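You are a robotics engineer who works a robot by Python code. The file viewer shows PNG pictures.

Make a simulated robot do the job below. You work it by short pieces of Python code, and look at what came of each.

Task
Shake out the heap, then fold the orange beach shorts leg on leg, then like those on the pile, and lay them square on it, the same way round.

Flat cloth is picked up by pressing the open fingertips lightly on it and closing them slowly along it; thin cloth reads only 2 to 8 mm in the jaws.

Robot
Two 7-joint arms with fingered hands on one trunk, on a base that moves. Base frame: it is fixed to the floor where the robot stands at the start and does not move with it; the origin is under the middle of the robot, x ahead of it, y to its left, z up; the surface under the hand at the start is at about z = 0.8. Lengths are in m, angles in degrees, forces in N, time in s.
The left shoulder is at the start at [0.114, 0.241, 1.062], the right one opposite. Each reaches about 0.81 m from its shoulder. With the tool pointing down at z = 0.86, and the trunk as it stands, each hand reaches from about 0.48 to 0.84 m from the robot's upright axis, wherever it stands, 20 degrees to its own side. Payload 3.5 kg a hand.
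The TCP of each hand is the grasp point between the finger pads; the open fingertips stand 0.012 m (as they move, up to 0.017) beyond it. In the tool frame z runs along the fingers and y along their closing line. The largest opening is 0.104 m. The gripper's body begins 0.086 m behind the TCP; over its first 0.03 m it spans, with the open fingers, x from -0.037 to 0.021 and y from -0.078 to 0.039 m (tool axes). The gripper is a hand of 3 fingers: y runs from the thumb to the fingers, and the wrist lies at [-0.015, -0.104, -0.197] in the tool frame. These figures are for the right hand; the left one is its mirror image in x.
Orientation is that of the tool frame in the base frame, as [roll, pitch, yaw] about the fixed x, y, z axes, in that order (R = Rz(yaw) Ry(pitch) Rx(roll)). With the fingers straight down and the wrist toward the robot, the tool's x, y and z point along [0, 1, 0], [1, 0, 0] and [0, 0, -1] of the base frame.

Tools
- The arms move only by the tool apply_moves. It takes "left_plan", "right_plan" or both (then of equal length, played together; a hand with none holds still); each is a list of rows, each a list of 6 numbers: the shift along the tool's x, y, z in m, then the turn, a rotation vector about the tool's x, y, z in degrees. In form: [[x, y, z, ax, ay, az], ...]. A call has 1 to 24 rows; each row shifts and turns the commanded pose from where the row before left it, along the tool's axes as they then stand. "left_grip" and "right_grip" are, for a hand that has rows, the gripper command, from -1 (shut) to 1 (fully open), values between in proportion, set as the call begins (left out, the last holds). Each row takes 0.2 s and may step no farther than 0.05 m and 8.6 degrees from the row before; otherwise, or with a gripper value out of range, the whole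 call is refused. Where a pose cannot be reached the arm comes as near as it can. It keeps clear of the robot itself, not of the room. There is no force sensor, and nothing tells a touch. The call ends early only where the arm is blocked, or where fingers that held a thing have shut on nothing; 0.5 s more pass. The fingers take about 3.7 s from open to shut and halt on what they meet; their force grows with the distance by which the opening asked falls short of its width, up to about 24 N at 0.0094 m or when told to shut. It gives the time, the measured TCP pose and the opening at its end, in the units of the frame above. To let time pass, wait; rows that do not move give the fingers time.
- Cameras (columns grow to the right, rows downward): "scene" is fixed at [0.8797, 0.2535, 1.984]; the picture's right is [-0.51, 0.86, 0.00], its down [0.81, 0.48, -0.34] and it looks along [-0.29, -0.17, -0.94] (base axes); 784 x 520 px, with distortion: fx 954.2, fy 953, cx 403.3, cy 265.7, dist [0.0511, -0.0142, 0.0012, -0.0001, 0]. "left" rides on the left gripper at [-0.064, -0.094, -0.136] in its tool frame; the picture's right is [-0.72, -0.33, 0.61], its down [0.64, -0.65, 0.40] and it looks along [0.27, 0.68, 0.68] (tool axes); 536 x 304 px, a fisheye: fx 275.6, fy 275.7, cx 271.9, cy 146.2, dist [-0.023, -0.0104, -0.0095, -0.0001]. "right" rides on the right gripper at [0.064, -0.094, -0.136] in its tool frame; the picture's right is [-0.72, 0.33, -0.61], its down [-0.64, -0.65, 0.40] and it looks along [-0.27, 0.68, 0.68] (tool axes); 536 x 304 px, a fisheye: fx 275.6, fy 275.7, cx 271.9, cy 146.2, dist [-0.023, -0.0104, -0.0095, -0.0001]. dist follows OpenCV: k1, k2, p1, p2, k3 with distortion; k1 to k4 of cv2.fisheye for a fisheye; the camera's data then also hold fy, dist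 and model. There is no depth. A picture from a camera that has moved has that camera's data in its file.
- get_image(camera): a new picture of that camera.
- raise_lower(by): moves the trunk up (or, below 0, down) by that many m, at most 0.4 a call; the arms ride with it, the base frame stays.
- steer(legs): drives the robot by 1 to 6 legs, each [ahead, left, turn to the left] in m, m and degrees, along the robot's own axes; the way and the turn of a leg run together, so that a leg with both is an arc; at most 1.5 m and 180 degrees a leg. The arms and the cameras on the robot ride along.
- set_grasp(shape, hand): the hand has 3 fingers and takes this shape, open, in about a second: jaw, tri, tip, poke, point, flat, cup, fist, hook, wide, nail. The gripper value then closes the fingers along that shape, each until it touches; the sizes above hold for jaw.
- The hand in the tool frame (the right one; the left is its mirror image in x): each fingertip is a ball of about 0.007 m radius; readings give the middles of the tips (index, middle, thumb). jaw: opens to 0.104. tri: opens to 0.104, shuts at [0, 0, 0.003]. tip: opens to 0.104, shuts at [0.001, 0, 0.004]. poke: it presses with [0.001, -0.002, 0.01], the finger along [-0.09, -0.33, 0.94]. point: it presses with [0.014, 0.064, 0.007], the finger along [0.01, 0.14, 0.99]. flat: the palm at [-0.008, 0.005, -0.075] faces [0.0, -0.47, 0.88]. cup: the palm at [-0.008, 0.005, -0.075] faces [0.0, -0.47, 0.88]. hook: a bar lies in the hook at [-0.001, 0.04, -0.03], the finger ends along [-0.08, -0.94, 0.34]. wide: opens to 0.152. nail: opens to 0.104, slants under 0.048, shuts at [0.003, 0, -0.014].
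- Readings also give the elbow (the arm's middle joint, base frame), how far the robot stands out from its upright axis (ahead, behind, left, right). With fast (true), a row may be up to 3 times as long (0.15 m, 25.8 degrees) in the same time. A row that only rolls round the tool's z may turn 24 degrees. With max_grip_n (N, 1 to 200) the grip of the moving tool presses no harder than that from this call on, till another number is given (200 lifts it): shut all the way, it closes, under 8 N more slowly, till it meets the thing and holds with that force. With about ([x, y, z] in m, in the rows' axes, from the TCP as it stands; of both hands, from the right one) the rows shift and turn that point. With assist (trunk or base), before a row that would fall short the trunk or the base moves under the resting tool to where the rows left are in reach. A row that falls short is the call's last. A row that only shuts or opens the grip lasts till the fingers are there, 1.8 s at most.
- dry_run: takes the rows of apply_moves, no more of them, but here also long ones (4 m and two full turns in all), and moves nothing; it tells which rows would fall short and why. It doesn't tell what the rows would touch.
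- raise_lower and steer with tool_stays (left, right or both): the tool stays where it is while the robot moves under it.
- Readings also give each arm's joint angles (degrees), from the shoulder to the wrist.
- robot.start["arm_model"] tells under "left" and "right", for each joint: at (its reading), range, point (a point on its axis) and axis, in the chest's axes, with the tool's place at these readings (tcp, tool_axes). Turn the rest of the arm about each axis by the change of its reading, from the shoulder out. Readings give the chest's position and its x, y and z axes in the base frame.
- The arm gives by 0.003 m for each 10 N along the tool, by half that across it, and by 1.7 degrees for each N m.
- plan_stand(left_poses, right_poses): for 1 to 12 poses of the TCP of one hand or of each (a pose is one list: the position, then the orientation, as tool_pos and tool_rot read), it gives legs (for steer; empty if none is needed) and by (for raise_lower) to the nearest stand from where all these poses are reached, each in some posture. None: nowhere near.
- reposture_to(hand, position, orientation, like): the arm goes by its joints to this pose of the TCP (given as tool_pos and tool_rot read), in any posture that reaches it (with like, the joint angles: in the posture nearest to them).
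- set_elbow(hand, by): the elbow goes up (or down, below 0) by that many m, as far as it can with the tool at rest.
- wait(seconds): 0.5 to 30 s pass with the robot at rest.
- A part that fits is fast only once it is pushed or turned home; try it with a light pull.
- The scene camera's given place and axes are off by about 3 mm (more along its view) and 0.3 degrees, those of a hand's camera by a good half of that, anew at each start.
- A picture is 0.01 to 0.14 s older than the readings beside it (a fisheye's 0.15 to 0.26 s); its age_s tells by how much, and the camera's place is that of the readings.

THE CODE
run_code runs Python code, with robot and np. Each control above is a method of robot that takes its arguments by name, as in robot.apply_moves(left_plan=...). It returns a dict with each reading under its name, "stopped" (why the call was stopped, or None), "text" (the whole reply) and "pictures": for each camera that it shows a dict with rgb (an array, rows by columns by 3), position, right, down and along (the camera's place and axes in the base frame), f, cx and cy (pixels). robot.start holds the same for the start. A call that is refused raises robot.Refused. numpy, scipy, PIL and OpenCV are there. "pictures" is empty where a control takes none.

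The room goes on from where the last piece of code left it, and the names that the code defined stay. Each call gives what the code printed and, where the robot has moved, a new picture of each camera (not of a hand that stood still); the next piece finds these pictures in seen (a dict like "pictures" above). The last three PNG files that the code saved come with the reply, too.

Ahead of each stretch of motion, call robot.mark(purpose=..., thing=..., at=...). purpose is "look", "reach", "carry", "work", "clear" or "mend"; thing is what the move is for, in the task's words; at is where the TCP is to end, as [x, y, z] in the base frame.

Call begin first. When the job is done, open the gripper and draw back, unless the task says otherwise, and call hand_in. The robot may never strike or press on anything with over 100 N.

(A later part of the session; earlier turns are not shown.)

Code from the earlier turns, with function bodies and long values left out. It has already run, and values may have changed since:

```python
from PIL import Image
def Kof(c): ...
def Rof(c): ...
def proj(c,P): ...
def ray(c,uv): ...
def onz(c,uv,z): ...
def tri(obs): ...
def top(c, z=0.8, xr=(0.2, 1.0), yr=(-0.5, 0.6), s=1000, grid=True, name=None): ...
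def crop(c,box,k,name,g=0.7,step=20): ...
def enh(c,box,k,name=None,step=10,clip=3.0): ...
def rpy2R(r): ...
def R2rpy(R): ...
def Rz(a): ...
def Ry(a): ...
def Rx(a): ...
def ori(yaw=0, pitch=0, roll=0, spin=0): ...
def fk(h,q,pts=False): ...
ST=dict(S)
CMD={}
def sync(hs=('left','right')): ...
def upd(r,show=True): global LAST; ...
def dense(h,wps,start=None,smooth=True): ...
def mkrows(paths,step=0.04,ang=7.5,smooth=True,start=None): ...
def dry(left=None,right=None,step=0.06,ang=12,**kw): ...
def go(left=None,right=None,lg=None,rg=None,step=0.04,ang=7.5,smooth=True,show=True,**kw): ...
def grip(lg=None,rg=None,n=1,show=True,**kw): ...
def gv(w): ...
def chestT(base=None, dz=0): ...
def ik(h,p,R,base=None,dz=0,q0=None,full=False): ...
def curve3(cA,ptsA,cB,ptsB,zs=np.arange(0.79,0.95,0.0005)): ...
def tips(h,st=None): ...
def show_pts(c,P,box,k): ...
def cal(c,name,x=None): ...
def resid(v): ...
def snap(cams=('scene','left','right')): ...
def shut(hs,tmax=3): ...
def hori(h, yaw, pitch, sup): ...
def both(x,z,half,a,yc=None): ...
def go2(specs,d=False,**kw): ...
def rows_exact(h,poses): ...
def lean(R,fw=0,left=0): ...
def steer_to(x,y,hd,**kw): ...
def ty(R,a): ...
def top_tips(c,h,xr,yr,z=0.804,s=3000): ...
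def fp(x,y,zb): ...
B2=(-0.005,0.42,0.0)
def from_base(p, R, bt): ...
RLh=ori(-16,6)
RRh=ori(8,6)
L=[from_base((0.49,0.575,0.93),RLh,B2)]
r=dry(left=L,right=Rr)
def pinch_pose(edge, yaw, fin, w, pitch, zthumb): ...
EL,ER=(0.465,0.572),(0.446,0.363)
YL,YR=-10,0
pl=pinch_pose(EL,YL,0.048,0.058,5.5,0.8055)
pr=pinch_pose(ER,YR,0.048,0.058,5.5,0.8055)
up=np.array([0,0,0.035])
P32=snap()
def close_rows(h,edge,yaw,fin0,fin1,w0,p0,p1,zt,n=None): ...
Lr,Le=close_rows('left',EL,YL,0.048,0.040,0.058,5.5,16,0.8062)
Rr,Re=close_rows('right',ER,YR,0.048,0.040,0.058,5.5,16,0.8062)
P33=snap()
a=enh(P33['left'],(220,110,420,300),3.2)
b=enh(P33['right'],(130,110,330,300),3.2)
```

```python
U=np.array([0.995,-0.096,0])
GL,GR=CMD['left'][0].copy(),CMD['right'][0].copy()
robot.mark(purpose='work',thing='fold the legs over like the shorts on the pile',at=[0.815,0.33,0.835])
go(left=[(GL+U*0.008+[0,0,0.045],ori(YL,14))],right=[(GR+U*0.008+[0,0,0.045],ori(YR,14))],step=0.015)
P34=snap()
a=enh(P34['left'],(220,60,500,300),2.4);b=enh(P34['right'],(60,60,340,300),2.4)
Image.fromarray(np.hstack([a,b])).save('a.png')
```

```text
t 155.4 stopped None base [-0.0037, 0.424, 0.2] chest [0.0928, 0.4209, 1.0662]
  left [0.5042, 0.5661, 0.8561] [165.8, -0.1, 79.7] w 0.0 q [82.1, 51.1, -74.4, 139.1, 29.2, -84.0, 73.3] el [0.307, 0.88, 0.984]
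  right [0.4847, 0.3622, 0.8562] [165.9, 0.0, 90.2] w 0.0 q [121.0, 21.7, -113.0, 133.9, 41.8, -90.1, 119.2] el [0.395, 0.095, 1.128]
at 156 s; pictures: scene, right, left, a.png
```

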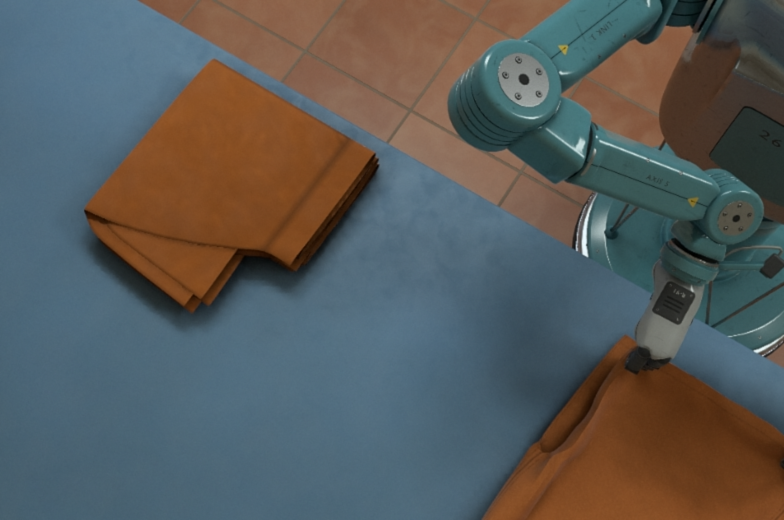

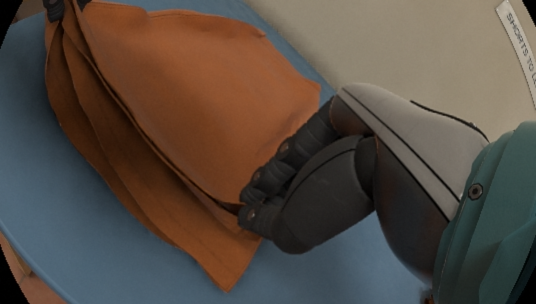

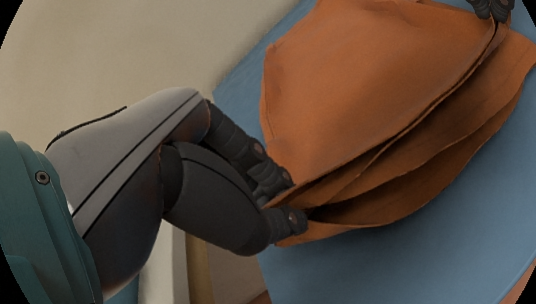

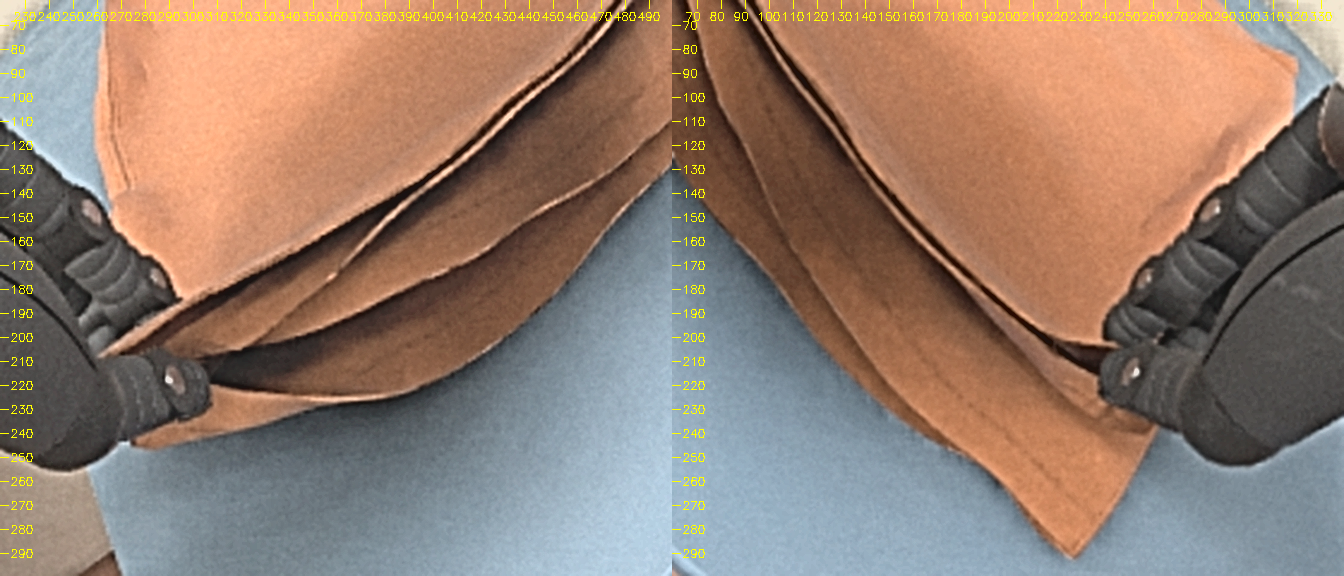

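```python
robot.mark(purpose='mend',thing='take both hems with the right hand',at=[0.50,0.36,0.812])
go(right=[((0.482,0.362,0.826),ori(YR,9))],step=0.016,show=False)
go(right=[((0.470,0.361,0.828),ori(YR,8))],rg=gv(0.058),step=0.003)
P35=snap()
a=enh(P35['left'],(300,0,536,240),2.4);b=enh(P35['right'],(60,60,340,300),2.4)
Image.fromarray(np.hstack([a,b])).save('a.png')
im=top_tips(P35['right'],'right',(0.39,0.6),(0.28,0.56),z=0.805,s=3500);Image.fromarray(im).save('b.png')
```

```text
t 157.7 stopped None base [-0.0037, 0.424, 0.2] chest [0.0923, 0.4209, 1.067]
  left [0.5036, 0.5668, 0.8559] [165.9, -0.1, 79.7] w 0.0 q [81.8, 51.3, -74.5, 139.2, 29.0, -83.8, 73.3] el [0.306, 0.88, 0.985]
  right [0.47, 0.3615, 0.8277] [172.0, -0.1, 90.1] w 0.0579 q [118.3, 21.8, -114.0, 132.8, 44.0, -87.1, 119.0] el [0.398, 0.094, 1.115]
at 158 s; pictures: scene, right, a.png, b.png
```

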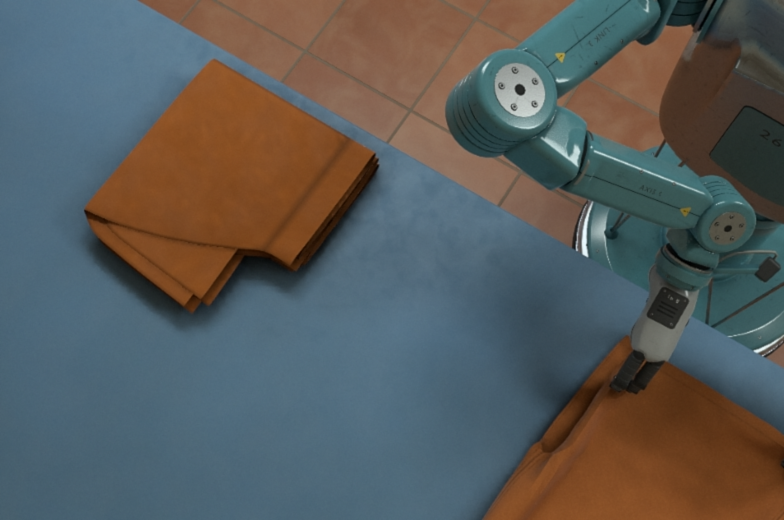

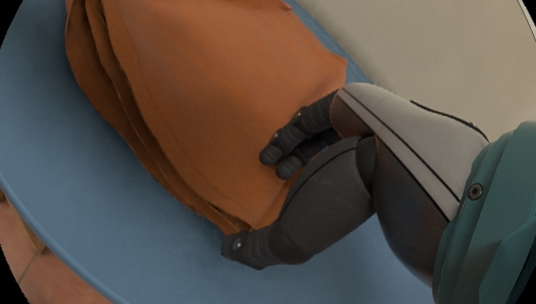

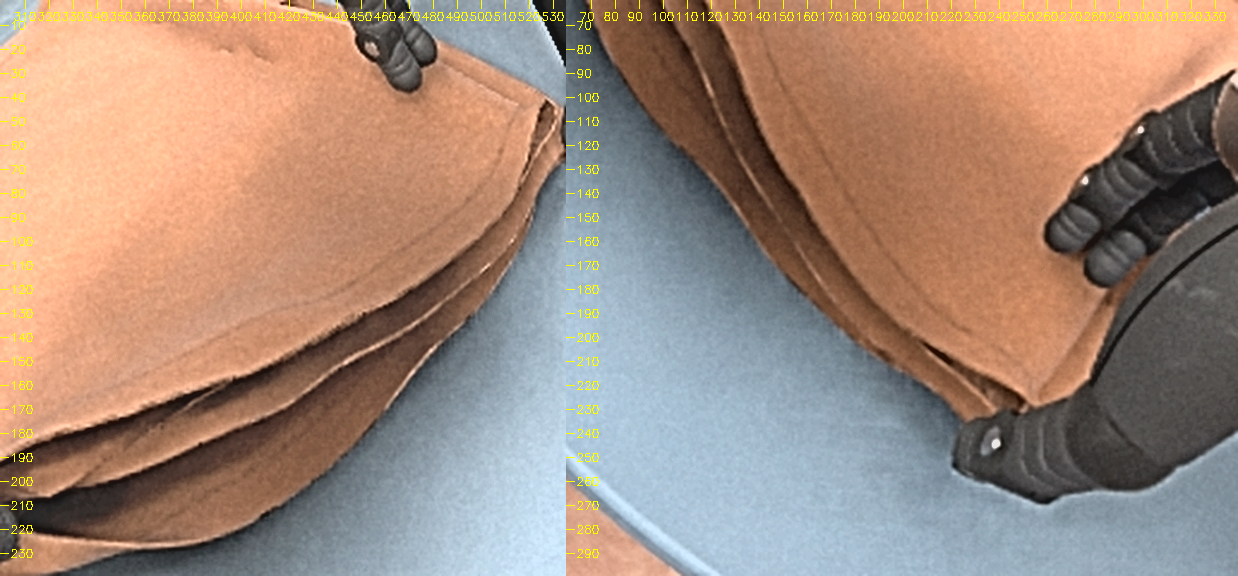

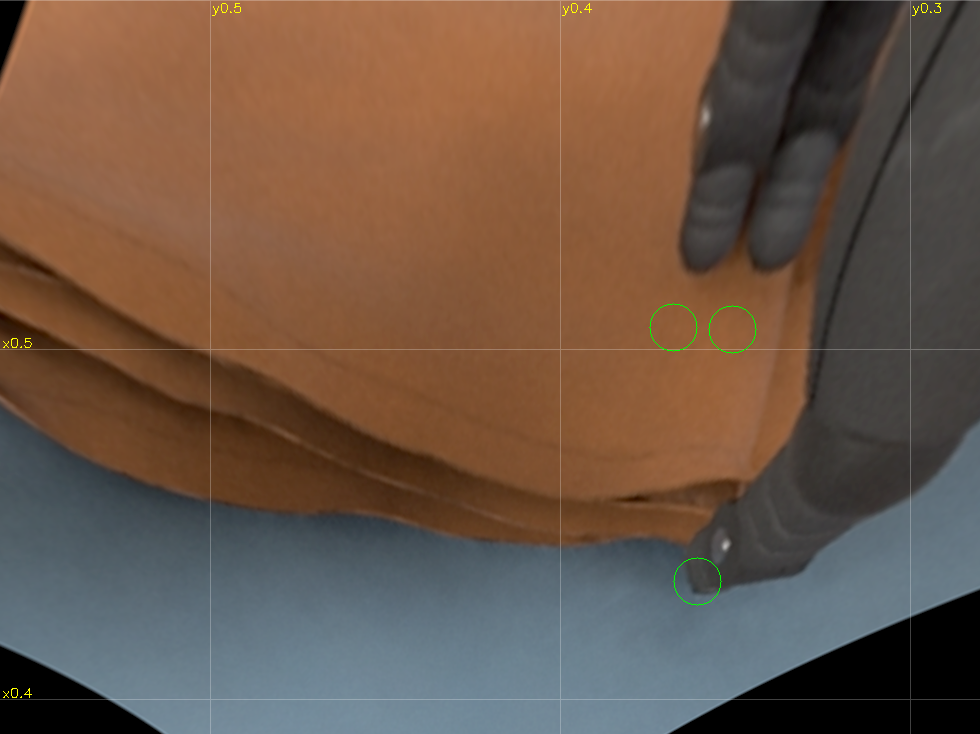

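```python
ER=(0.446,0.364)
pr=pinch_pose(ER,YR,0.058,0.058,8,0.8055)
go(right=[pr],step=0.009,show=False);print(tips('right'),CMD['right'][0],ST['right_tool_pos'])
poses=[]
for i in range(1,12):
    w=max(0.058-0.0055*i,0.003);a=i/11
    poses.append(pinch_pose(ER,YR,0.058+0.005*a,w,min(22,np.degrees(np.arcsin(0.0098/(w+0.0146)))),0.8058))
poses+=[poses[-1]]*2
Rr,Re=rows_exact('right',poses)
upd(robot.apply_moves(right_plan=Rr,right_grip=-1));CMD['right']=Re
print(Re[0],tips('right'),ST['right_fingertips'])
P36=snap()
a=enh(P36['left'],(400,0,536,140),5);b=enh(P36['right'],(170,130,310,270),5)
Image.fromarray(np.hstack([a,b])).save('a.png')
```

```text
[[0.50445343 0.37122637 0.81752885]
 [0.50386349 0.35422369 0.81781291]
 [0.43197725 0.36438844 0.8088706 ]] [0.46796388 0.364      0.81359237] [0.468, 0.365, 0.817]
t 161.5 stopped None base [-0.0037, 0.424, 0.2] chest [0.0913, 0.4209, 1.0673]
  left [0.5028, 0.5667, 0.8563] [165.8, -0.1, 79.7] w 0.0 q [81.8, 51.3, -74.5, 139.1, 28.9, -83.8, 73.3] el [0.306, 0.88, 0.985]
  right [0.4991, 0.366, 0.8174] [157.9, -0.3, 90.3] w 0.0 q [114.2, 17.3, -121.3, 131.1, 25.3, -94.7, 125.8] el [0.406, 0.115, 1.093]
[0.49973103 0.364      0.81206539] [[0.50307446 0.3721349  0.81474167]
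 [0.50161486 0.35393226 0.81369122]
 [0.48633414 0.36757045 0.81028547]] [[0.0061, 0.0027, 0.004], [-0.0121, 0.0009, 0.0043], [0.0016, -0.0145, 0.0018]]
at 162 s; pictures: scene, right, a.png
```

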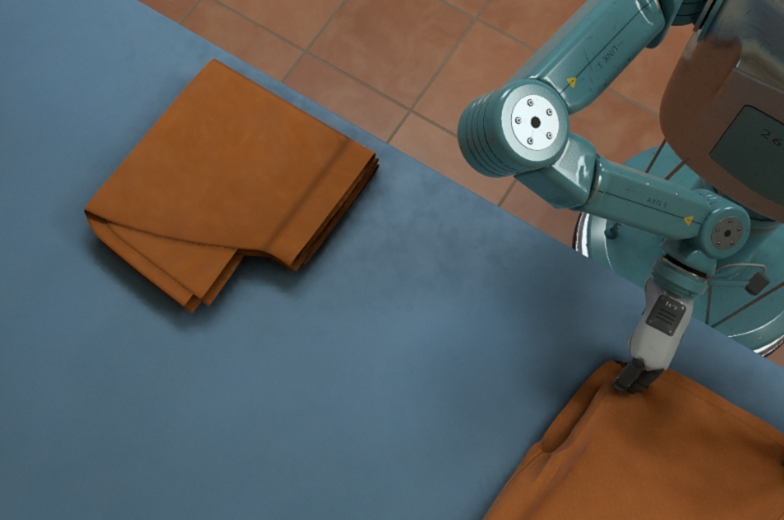

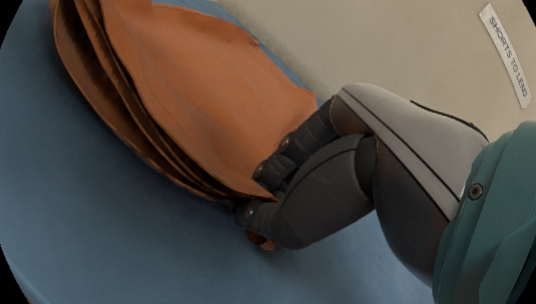

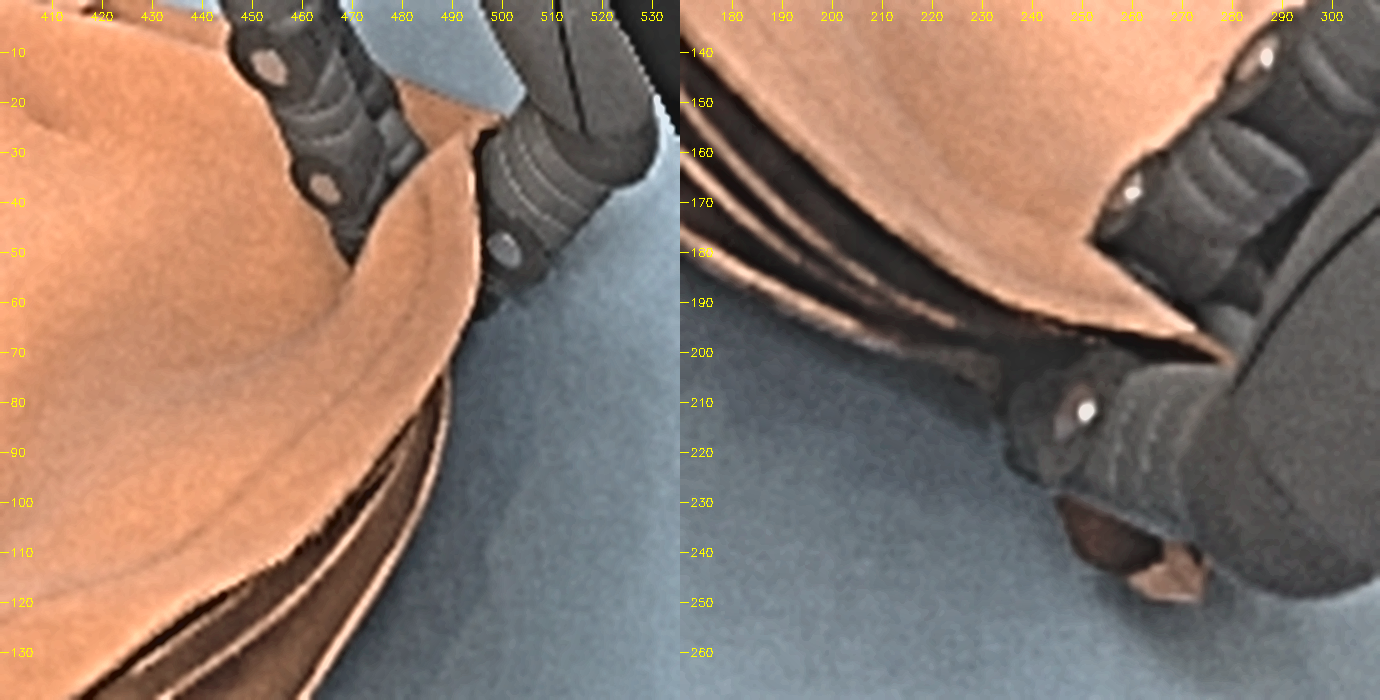

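```python
robot.mark(purpose='work',thing='fold the legs over like the shorts on the pile',at=[0.80,0.33,0.835])
go(left=[((0.518,0.565,0.875),ori(YL,14)),((0.545,0.563,0.915),ori(YL,12))],right=[((0.507,0.363,0.858),ori(YR,18)),((0.532,0.361,0.905),ori(YR,12))],step=0.02,smooth='p')
P37=snap()
a=enh(P37['left'],(220,0,536,304),2.);b=enh(P37['right'],(24,0,340,304),2.)
Image.fromarray(np.hstack([a,b])).save('a.png')
```

```text
t 163.3 stopped None base [-0.0037, 0.424, 0.2] chest [0.0925, 0.421, 1.0667]
  left [0.5451, 0.5636, 0.9141] [168.0, -0.1, 79.8] w 0.0 q [91.9, 47.1, -69.5, 129.0, 44.0, -84.6, 66.2] el [0.332, 0.865, 1.019]
  right [0.5321, 0.3618, 0.9043] [167.9, 0.0, 90.2] w 0.0 q [127.0, 24.9, -108.9, 124.3, 51.8, -81.1, 106.7] el [0.381, 0.079, 1.158]
at 164 s; pictures: scene, right, left, a.png
```

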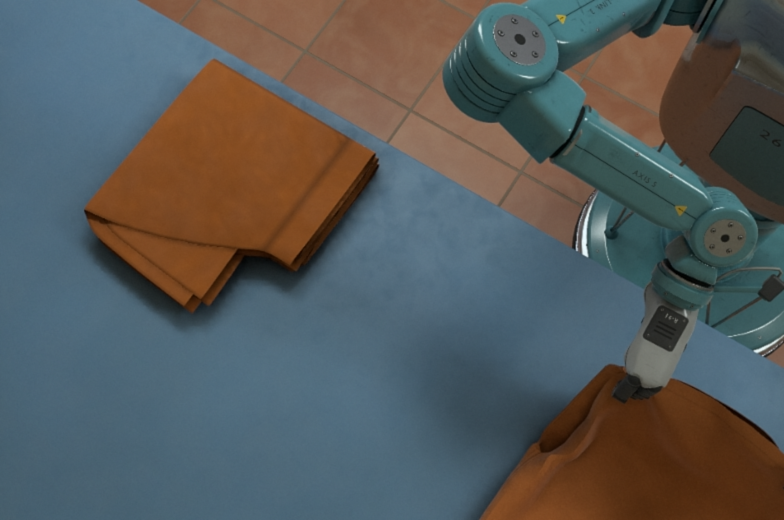

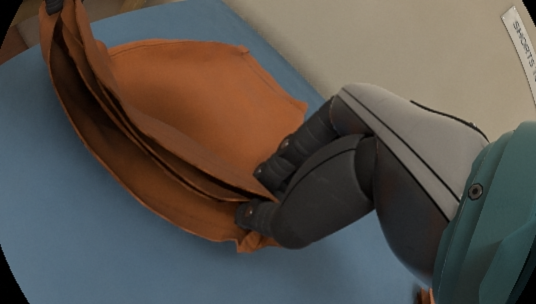

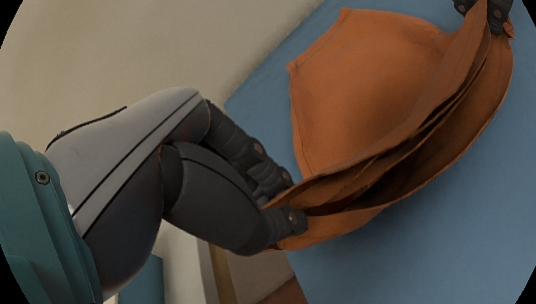

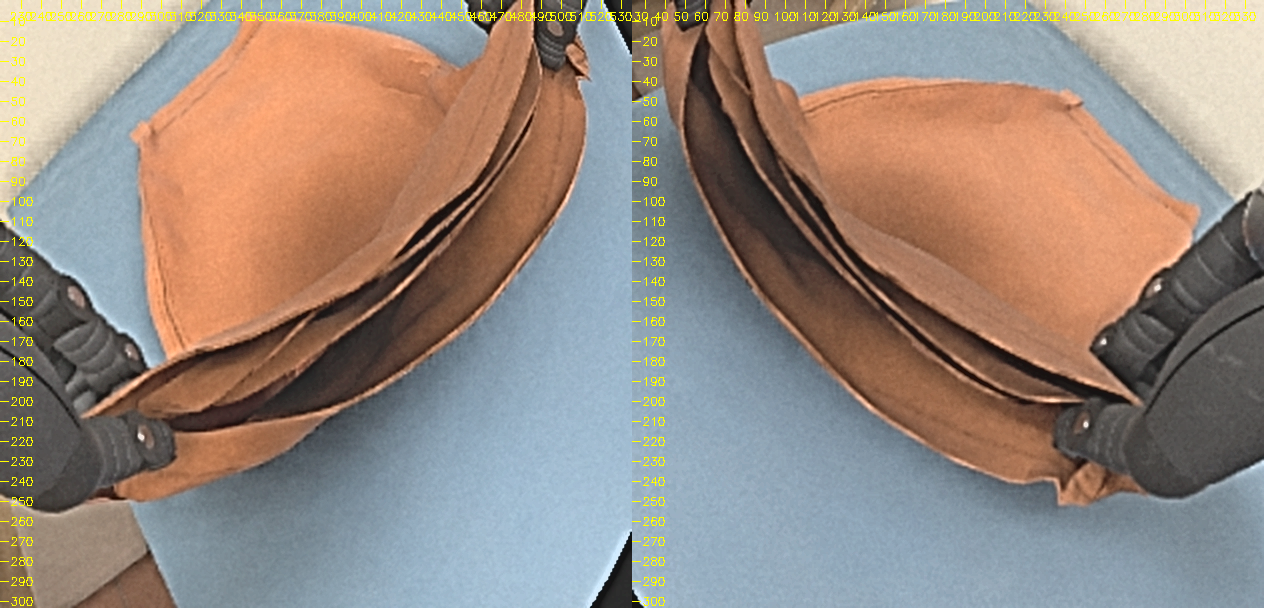

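```python
def arc(pl_,pr_):
    L=[((0.60,0.558,0.945),ori(YL,10)),((0.67,0.552,0.95),ori(YL,10)),((0.745,0.545,0.925),ori(YL,pl_*0.8)),((0.805,0.539,0.875),ori(YL,pl_)),((0.831,0.537,0.836),ori(YL,pl_))]
    Rr=[((0.583,0.353,0.932),ori(YR,10)),((0.65,0.346,0.938),ori(YR,10)),((0.722,0.339,0.915),ori(YR,pr_*0.8)),((0.782,0.333,0.871),ori(YR,pr_)),((0.807,0.33,0.836),ori(YR,pr_))]
    return L,Rr
for a,b in[(10,8),(16,12),(22,16)]:
    L,Rr=arc(a,b);print(a,b);dry(left=L,right=Rr)
```

```text
10 8
6 rows: left hand would fall short: row 6 (row 6: the arm is stretched; short by 0.019 m and 0.0 degrees; the last pose is in reach with the trunk moved by -0.15 m; with assist the robot looks for a place from which the rows are in reach)
left fingertips at the last pose, as now bent (base frame): [[0.83, 0.53, 0.832], [0.836, 0.548, 0.831], [0.817, 0.539, 0.83]]
right fingertips at the last pose, as now bent (base frame): [[0.808, 0.336, 0.832], [0.808, 0.319, 0.832], [0.791, 0.332, 0.831]]
16 12
6 rows: every row is in reach
left fingertips at the last pose, as now bent (base frame): [[0.83, 0.53, 0.833], [0.836, 0.548, 0.831], [0.817, 0.539, 0.828]]
right fingertips at the last pose, as now bent (base frame): [[0.809, 0.336, 0.832], [0.809, 0.319, 0.832], [0.792, 0.332, 0.83]]
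22 16
6 rows: every row is in reach
left fingertips at the last pose, as now bent (base frame): [[0.831, 0.53, 0.833], [0.836, 0.547, 0.832], [0.818, 0.538, 0.827]]
right fingertips at the last pose, as now bent (base frame): [[0.809, 0.336, 0.832], [0.809, 0.319, 0.832], [0.792, 0.332, 0.829]]
at 164 s; pictures: scene
```

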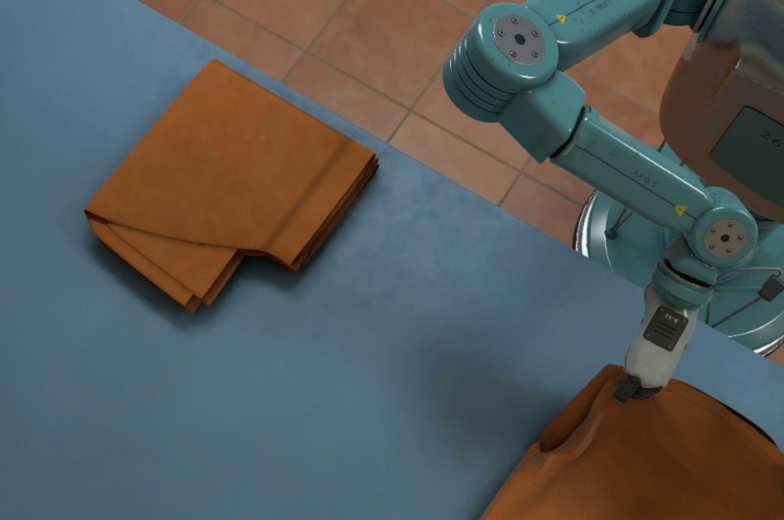

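```python
L,Rr=arc(16,12)
go(left=L[:4],right=Rr[:4],step=0.028,smooth='p')
P38=snap()
top(P38['scene'],z=0.815,xr=(0.5,0.95),yr=(0.15,0.65),s=2000,name='a.png')
```

```text
t 166.3 stopped None base [-0.0037, 0.424, 0.2] chest [0.0924, 0.4209, 1.0664]
  left [0.8044, 0.539, 0.8739] [164.2, 0.1, 80.0] w 0.0 q [94.5, 13.8, -69.6, 49.6, 46.2, -48.3, 30.8] el [0.407, 0.708, 1.014]
  right [0.7815, 0.3337, 0.8698] [168.2, 0.1, 90.2] w 0.0 q [111.5, 9.6, -108.9, 53.1, 63.5, -47.5, 61.4] el [0.414, 0.158, 1.084]
at 167 s; pictures: scene, right, left, a.png
```

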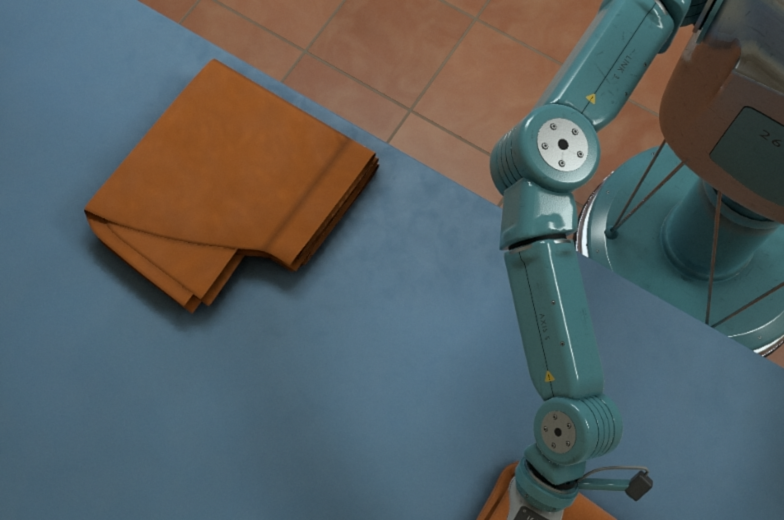

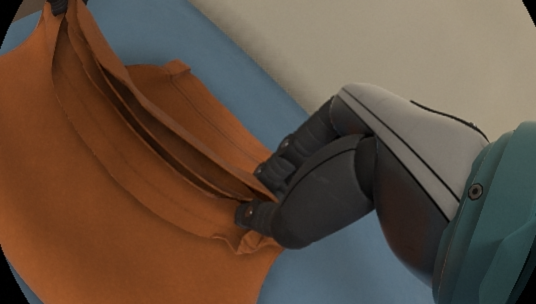

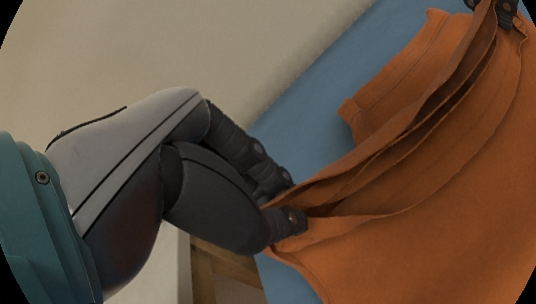

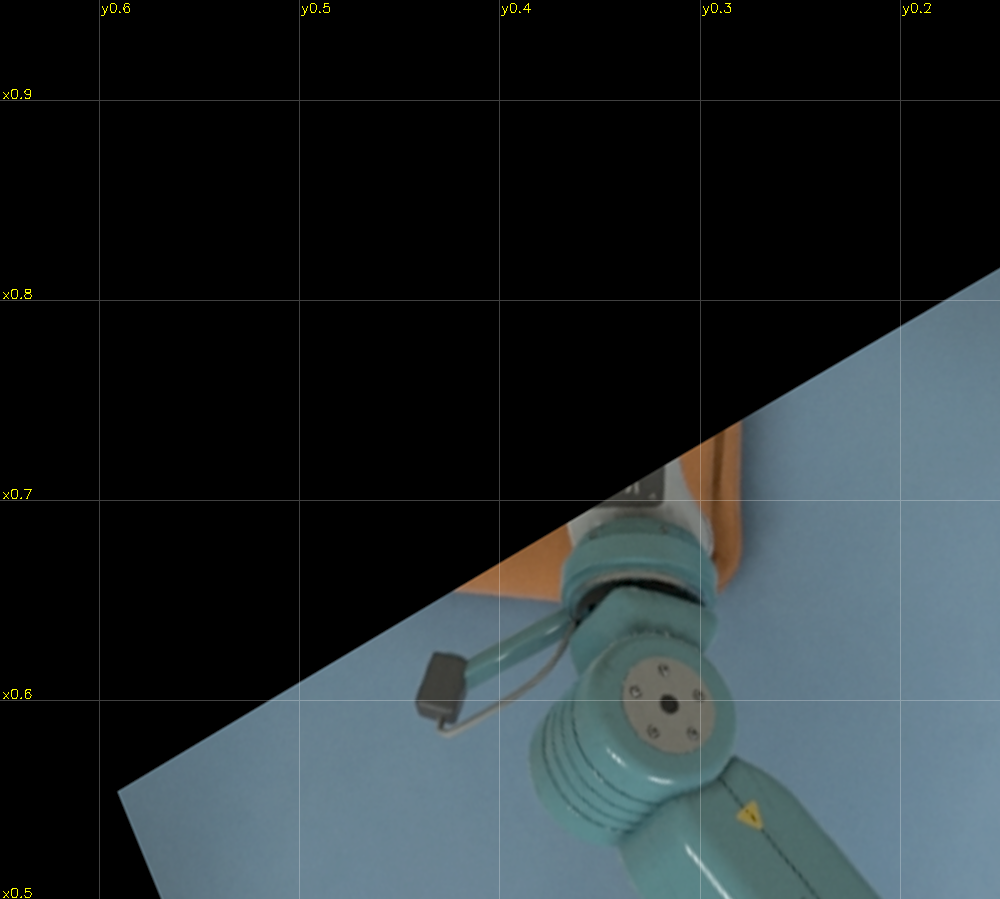

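```python
go(left=[((0.824,0.537,0.836),ori(YL,18))],right=[((0.80,0.331,0.836),ori(YR,14))],step=0.014,show=False)
robot.mark(purpose='clear',thing='hems of the orange beach shorts',at=[0.83,0.328,0.845])
L=[((0.848,0.535,0.846),ori(YL,28))];Rr=[((0.826,0.329,0.844),ori(YR,22))]
r=dry(left=L,right=Rr)
if 'every row' in r['text']:
    go(left=L,right=Rr,lg=gv(0.045),rg=gv(0.045),step=0.004)
    print(tips('left'),tips('right'))
```

```text
1 rows: every row is in reach
left fingertips at the last pose, as now bent (base frame): [[0.848, 0.528, 0.843], [0.854, 0.545, 0.842], [0.836, 0.536, 0.836]]
right fingertips at the last pose, as now bent (base frame): [[0.829, 0.335, 0.841], [0.828, 0.318, 0.84], [0.812, 0.331, 0.836]]
t 170.8 stopped None base [-0.0037, 0.424, 0.2] chest [0.0925, 0.4209, 1.0664]
  left [0.8482, 0.535, 0.8458] [152.2, -0.1, 80.1] w 0.0451 q [90.4, 7.3, -69.0, 34.6, 35.7, -27.4, 33.9] el [0.406, 0.674, 0.993]
  right [0.8256, 0.3296, 0.8432] [158.0, 0.1, 90.0] w 0.0445 q [104.6, 4.7, -110.5, 40.9, 49.3, -36.1, 69.6] el [0.415, 0.183, 1.047]
[[0.8762045  0.52369944 0.85581925]
 [0.87736512 0.54156551 0.85607714]
 [0.82297431 0.54054913 0.82891859]] [[0.8541366  0.33561183 0.8499735 ]
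 [0.85468918 0.31851413 0.85130513]
 [0.79777789 0.32997436 0.82850715]]
at 171 s; pictures: scene, right, left
```

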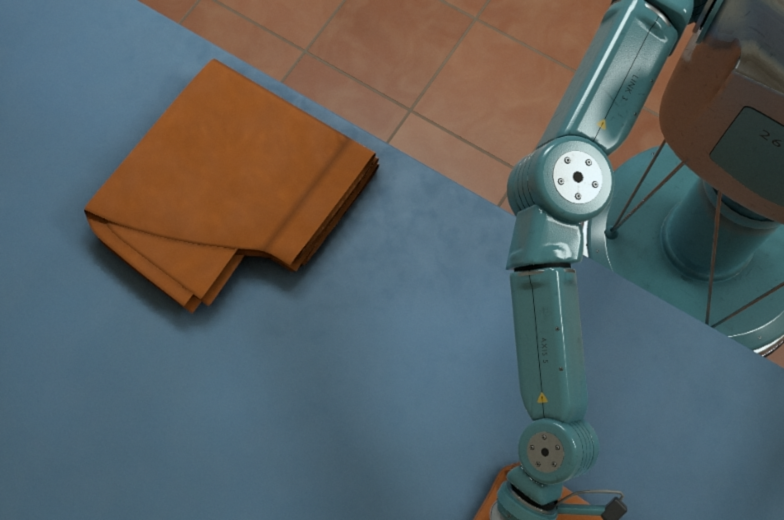

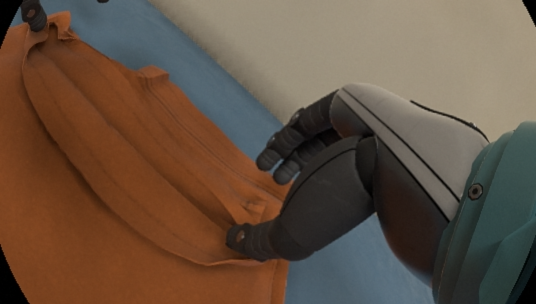

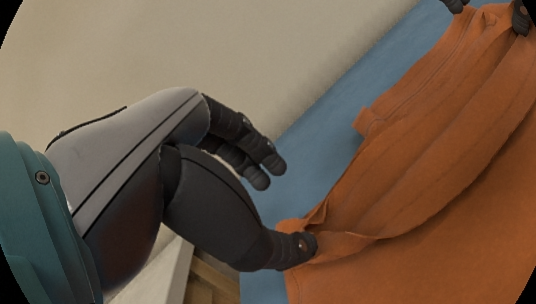

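```python
L=[((0.862,0.534,0.862),ori(YL,31)),((0.85,0.535,0.905),ori(YL,26)),((0.72,0.545,0.92),ori(YL,10))]
Rr=[((0.843,0.328,0.86),ori(YR,26)),((0.83,0.33,0.905),ori(YR,22)),((0.70,0.335,0.92),ori(YR,10))]
r=dry(left=L,right=Rr)
if 'every row' in r['text']:
    go(left=L,right=Rr,lg=gv(0.065),rg=gv(0.065),step=0.03,smooth='p')
    P39=snap()
    a=top(P39['left'],z=0.815,xr=(0.6,1.0),yr=(0.2,0.65),s=1500);b=top(P39['right'],z=0.815,xr=(0.6,1.0),yr=(0.2,0.65),s=1500)
    Image.fromarray(np.hstack([a,b])).save('a.png')
    a=enh(P39['left'],(240,0,536,304),2.2,step=20);b=enh(P39['right'],(0,0,320,304),2.2,step=20)
    Image.fromarray(np.hstack([a,b])).save('b.png')
```

```text
4 rows: every row is in reach
left fingertips at the last pose, as now bent (base frame): [[0.749, 0.534, 0.921], [0.751, 0.551, 0.92], [0.69, 0.55, 0.911]]
right fingertips at the last pose, as now bent (base frame): [[0.729, 0.341, 0.921], [0.73, 0.324, 0.921], [0.67, 0.335, 0.911]]
t 172.9 stopped None base [-0.0037, 0.424, 0.2] chest [0.0922, 0.421, 1.0669]
  left [0.7197, 0.5446, 0.9194] [169.7, 0.0, 80.2] w 0.0643 q [97.5, 26.6, -70.6, 79.4, 48.9, -67.8, 42.7] el [0.391, 0.773, 1.032]
  right [0.6998, 0.3353, 0.9194] [170.1, 0.1, 90.0] w 0.064 q [122.1, 20.6, -108.8, 82.8, 61.6, -60.2, 74.9] el [0.395, 0.101, 1.137]
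at 173 s; pictures: scene, right, left, a.png, b.png
```

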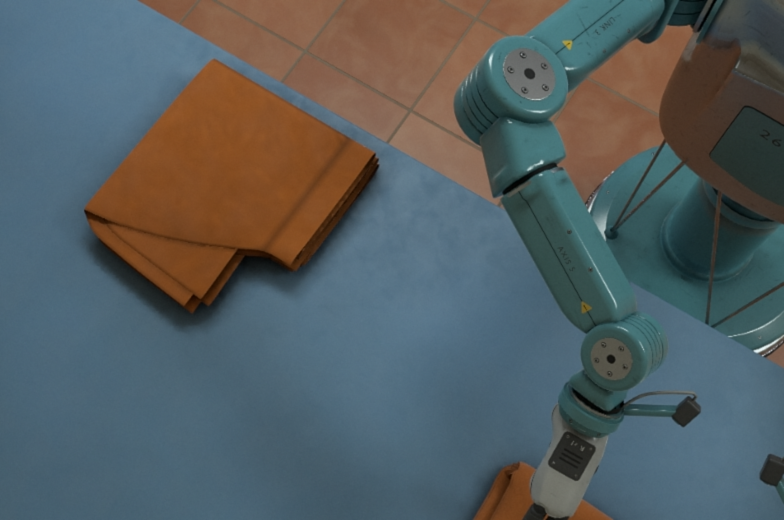

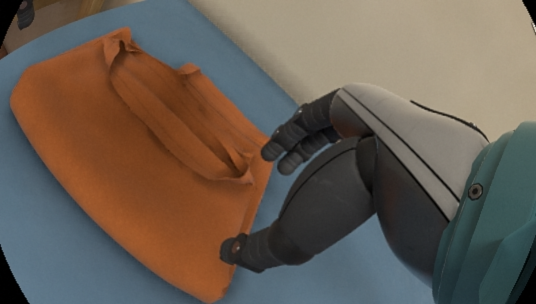

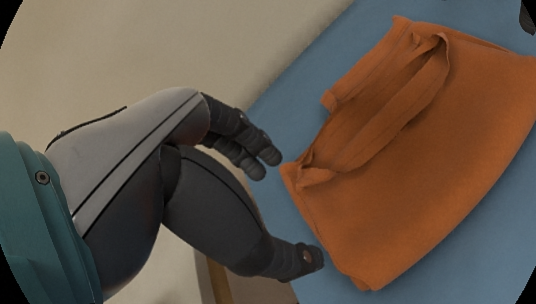

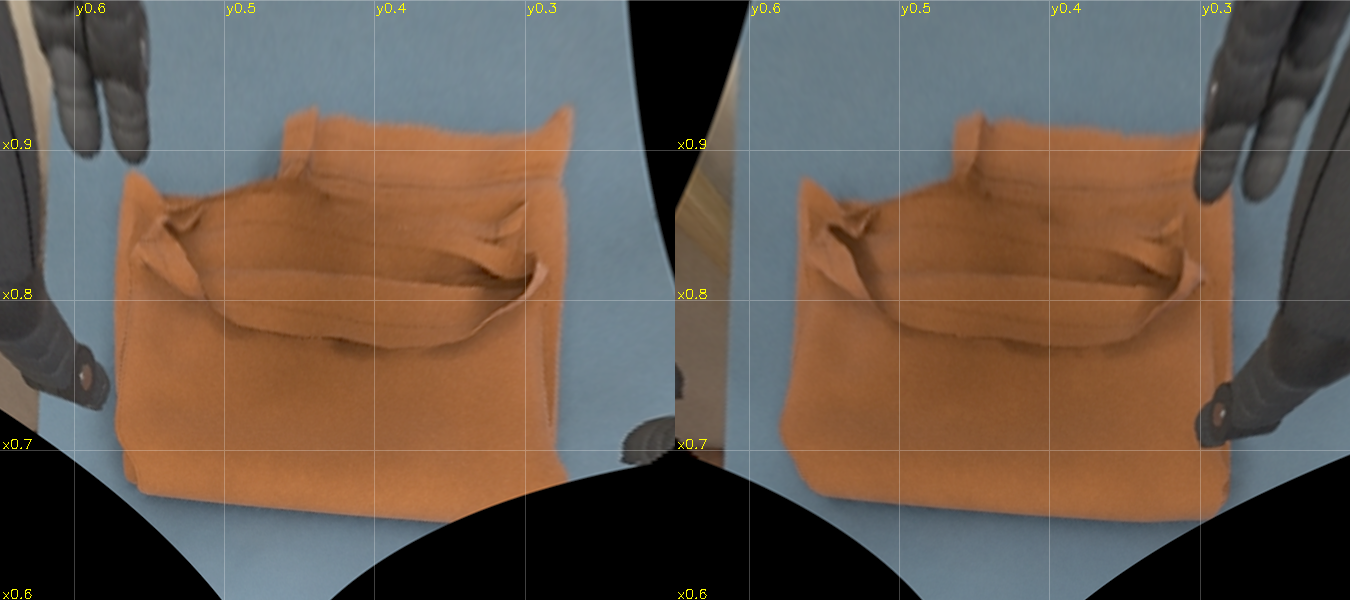

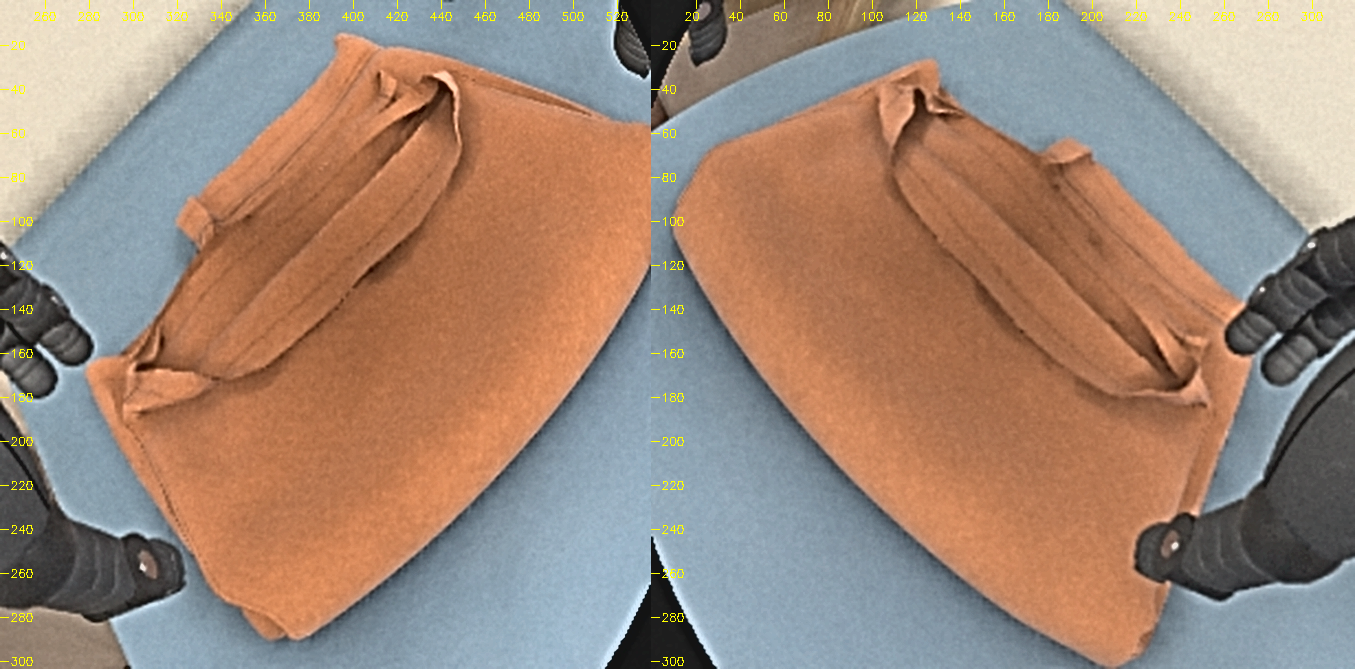

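```python
print(curve3(P39['right'],[(122,97),(140,119),(160,142),(180,162),(200,175)],P39['left'],[(343,171),(362,164),(385,143),(405,124),(430,101),(445,78),(449,60)]))
print(curve3(P39['right'],[(130,84),(160,110),(190,138),(220,162)],P39['left'],[(334,158),(355,132),(380,105),(405,80),(430,58)]))
print('fold',curve3(P39['right'],[(30,145),(70,195),(110,235),(160,277)],P39['left'],[(375,289),(400,270),(440,238),(480,195),(510,157),(535,120)],zs=np.arange(0.79,0.86,0.0005)))
print(tri([(P39['right'],(251,183)),(P39['left'],(444,33))]),tri([(P39['right'],(128,28)),(P39['left'],(280,168))]))
tt=np.array([0,-0.023,0.003])
def tp(x,y,zb,pit): R=ori(-4,pit);return (np.array([x,y,zb+0.008])-R@tt,R)
R1=[tp(0.745,0.40,0.86,24),tp(0.752,0.402,0.821,26)];R2=[tp(0.80,0.398,0.821,31),tp(0.838,0.395,0.823,37),tp(0.835,0.39,0.87,36)]
dry(right=R1+R2)
```

```text
[[0.697 0.445 0.908 0.08 ]
 [0.707 0.429 0.893 0.235]
 [0.736 0.41  0.855 0.919]
 [0.78  0.381 0.799 0.317]
 [0.768 0.358 0.819 0.062]]
[[ 0.828  0.495  0.79  10.606]
 [ 0.697  0.419  0.923  8.835]
 [ 0.73   0.393  0.888  6.34 ]
 [ 0.787  0.35   0.833  1.922]]
fold [[0.653 0.491 0.84  4.874]
 [0.668 0.448 0.79  3.109]
 [0.657 0.396 0.812 1.461]
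 [0.66  0.337 0.79  1.035]]
(array([0.79254773, 0.30736624, 0.83574056]), [array([ 0.8, -0.8]), array([0.8, 0.8])]) (array([0.88403264, 0.56409722, 0.81201162]), [array([ 0.4, -0.4]), array([0.4, 0.4])])
5 rows: right hand would fall short: row 4 (row 4: the arm is stretched; short by 0.006 m and 1.0 degrees; another posture of the arm reaches the last pose; with assist the robot looks for a place from which the rows are in reach)
right fingertips at the last pose, as now bent (base frame): [[0.886, 0.393, 0.913], [0.885, 0.376, 0.914], [0.82, 0.391, 0.867]]
at 173 s; pictures: scene
```

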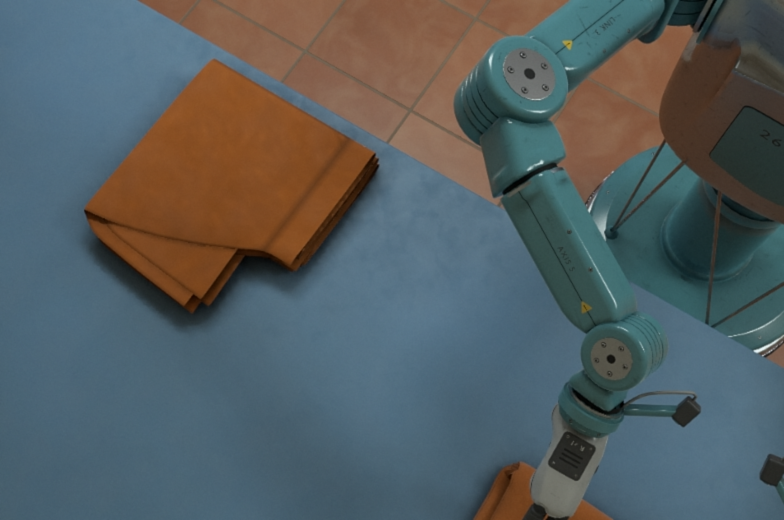

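```python
def tp(x,y,zb,pit): R=ori(10,pit);return (np.array([x,y,zb+0.008])-R@tt,R)
R1=[tp(0.742,0.398,0.86,22),tp(0.752,0.40,0.8185,26)];R2=[tp(0.80,0.396,0.8185,31),tp(0.833,0.392,0.821,37),tp(0.835,0.39,0.86,37)]
r=dry(right=R1+R2)
if 'every row' in r['text']:
    robot.mark(purpose='work',thing='smooth the turned-back hem',at=[float(v) for v in R2[1][0]])
    go(right=R1,rg=gv(0.03),step=0.016,smooth='p',show=False);print(tips('right'),ST['right_grip_width'])
    go(right=R2,step=0.013)
    P40=snap()
    a=top(P40['left'],z=0.817,xr=(0.6,1.0),yr=(0.2,0.65),s=1500);b=top(P40['right'],z=0.817,xr=(0.6,1.0),yr=(0.2,0.65),s=1500)
    Image.fromarray(np.hstack([a,b])).save('a.png')
    enh(P40['left'],(260,0,536,304),3.5,'b.png',step=20)
```

```text
5 rows: every row is in reach
right fingertips at the last pose, as now bent (base frame): [[0.883, 0.405, 0.904], [0.887, 0.388, 0.905], [0.82, 0.388, 0.857]]
[[0.79098324 0.41265348 0.84528452]
 [0.79394505 0.39642462 0.84628033]
 [0.75182565 0.39928506 0.82647872]] 0.0298
t 178.2 stopped None base [-0.0037, 0.424, 0.2] chest [0.0922, 0.4209, 1.0671]
  left [0.72, 0.5448, 0.9196] [169.8, 0.0, 80.2] w 0.0643 q [97.4, 26.6, -70.6, 79.3, 49.0, -67.8, 42.7] el [0.391, 0.773, 1.032]
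  right [0.851, 0.3928, 0.8846] [143.1, -0.2, 100.1] w 0.0298 q [101.2, -0.9, -105.7, 33.2, 23.7, -23.1, 83.1] el [0.412, 0.214, 1.032]
at 178 s; pictures: scene, right, a.png, b.png
```

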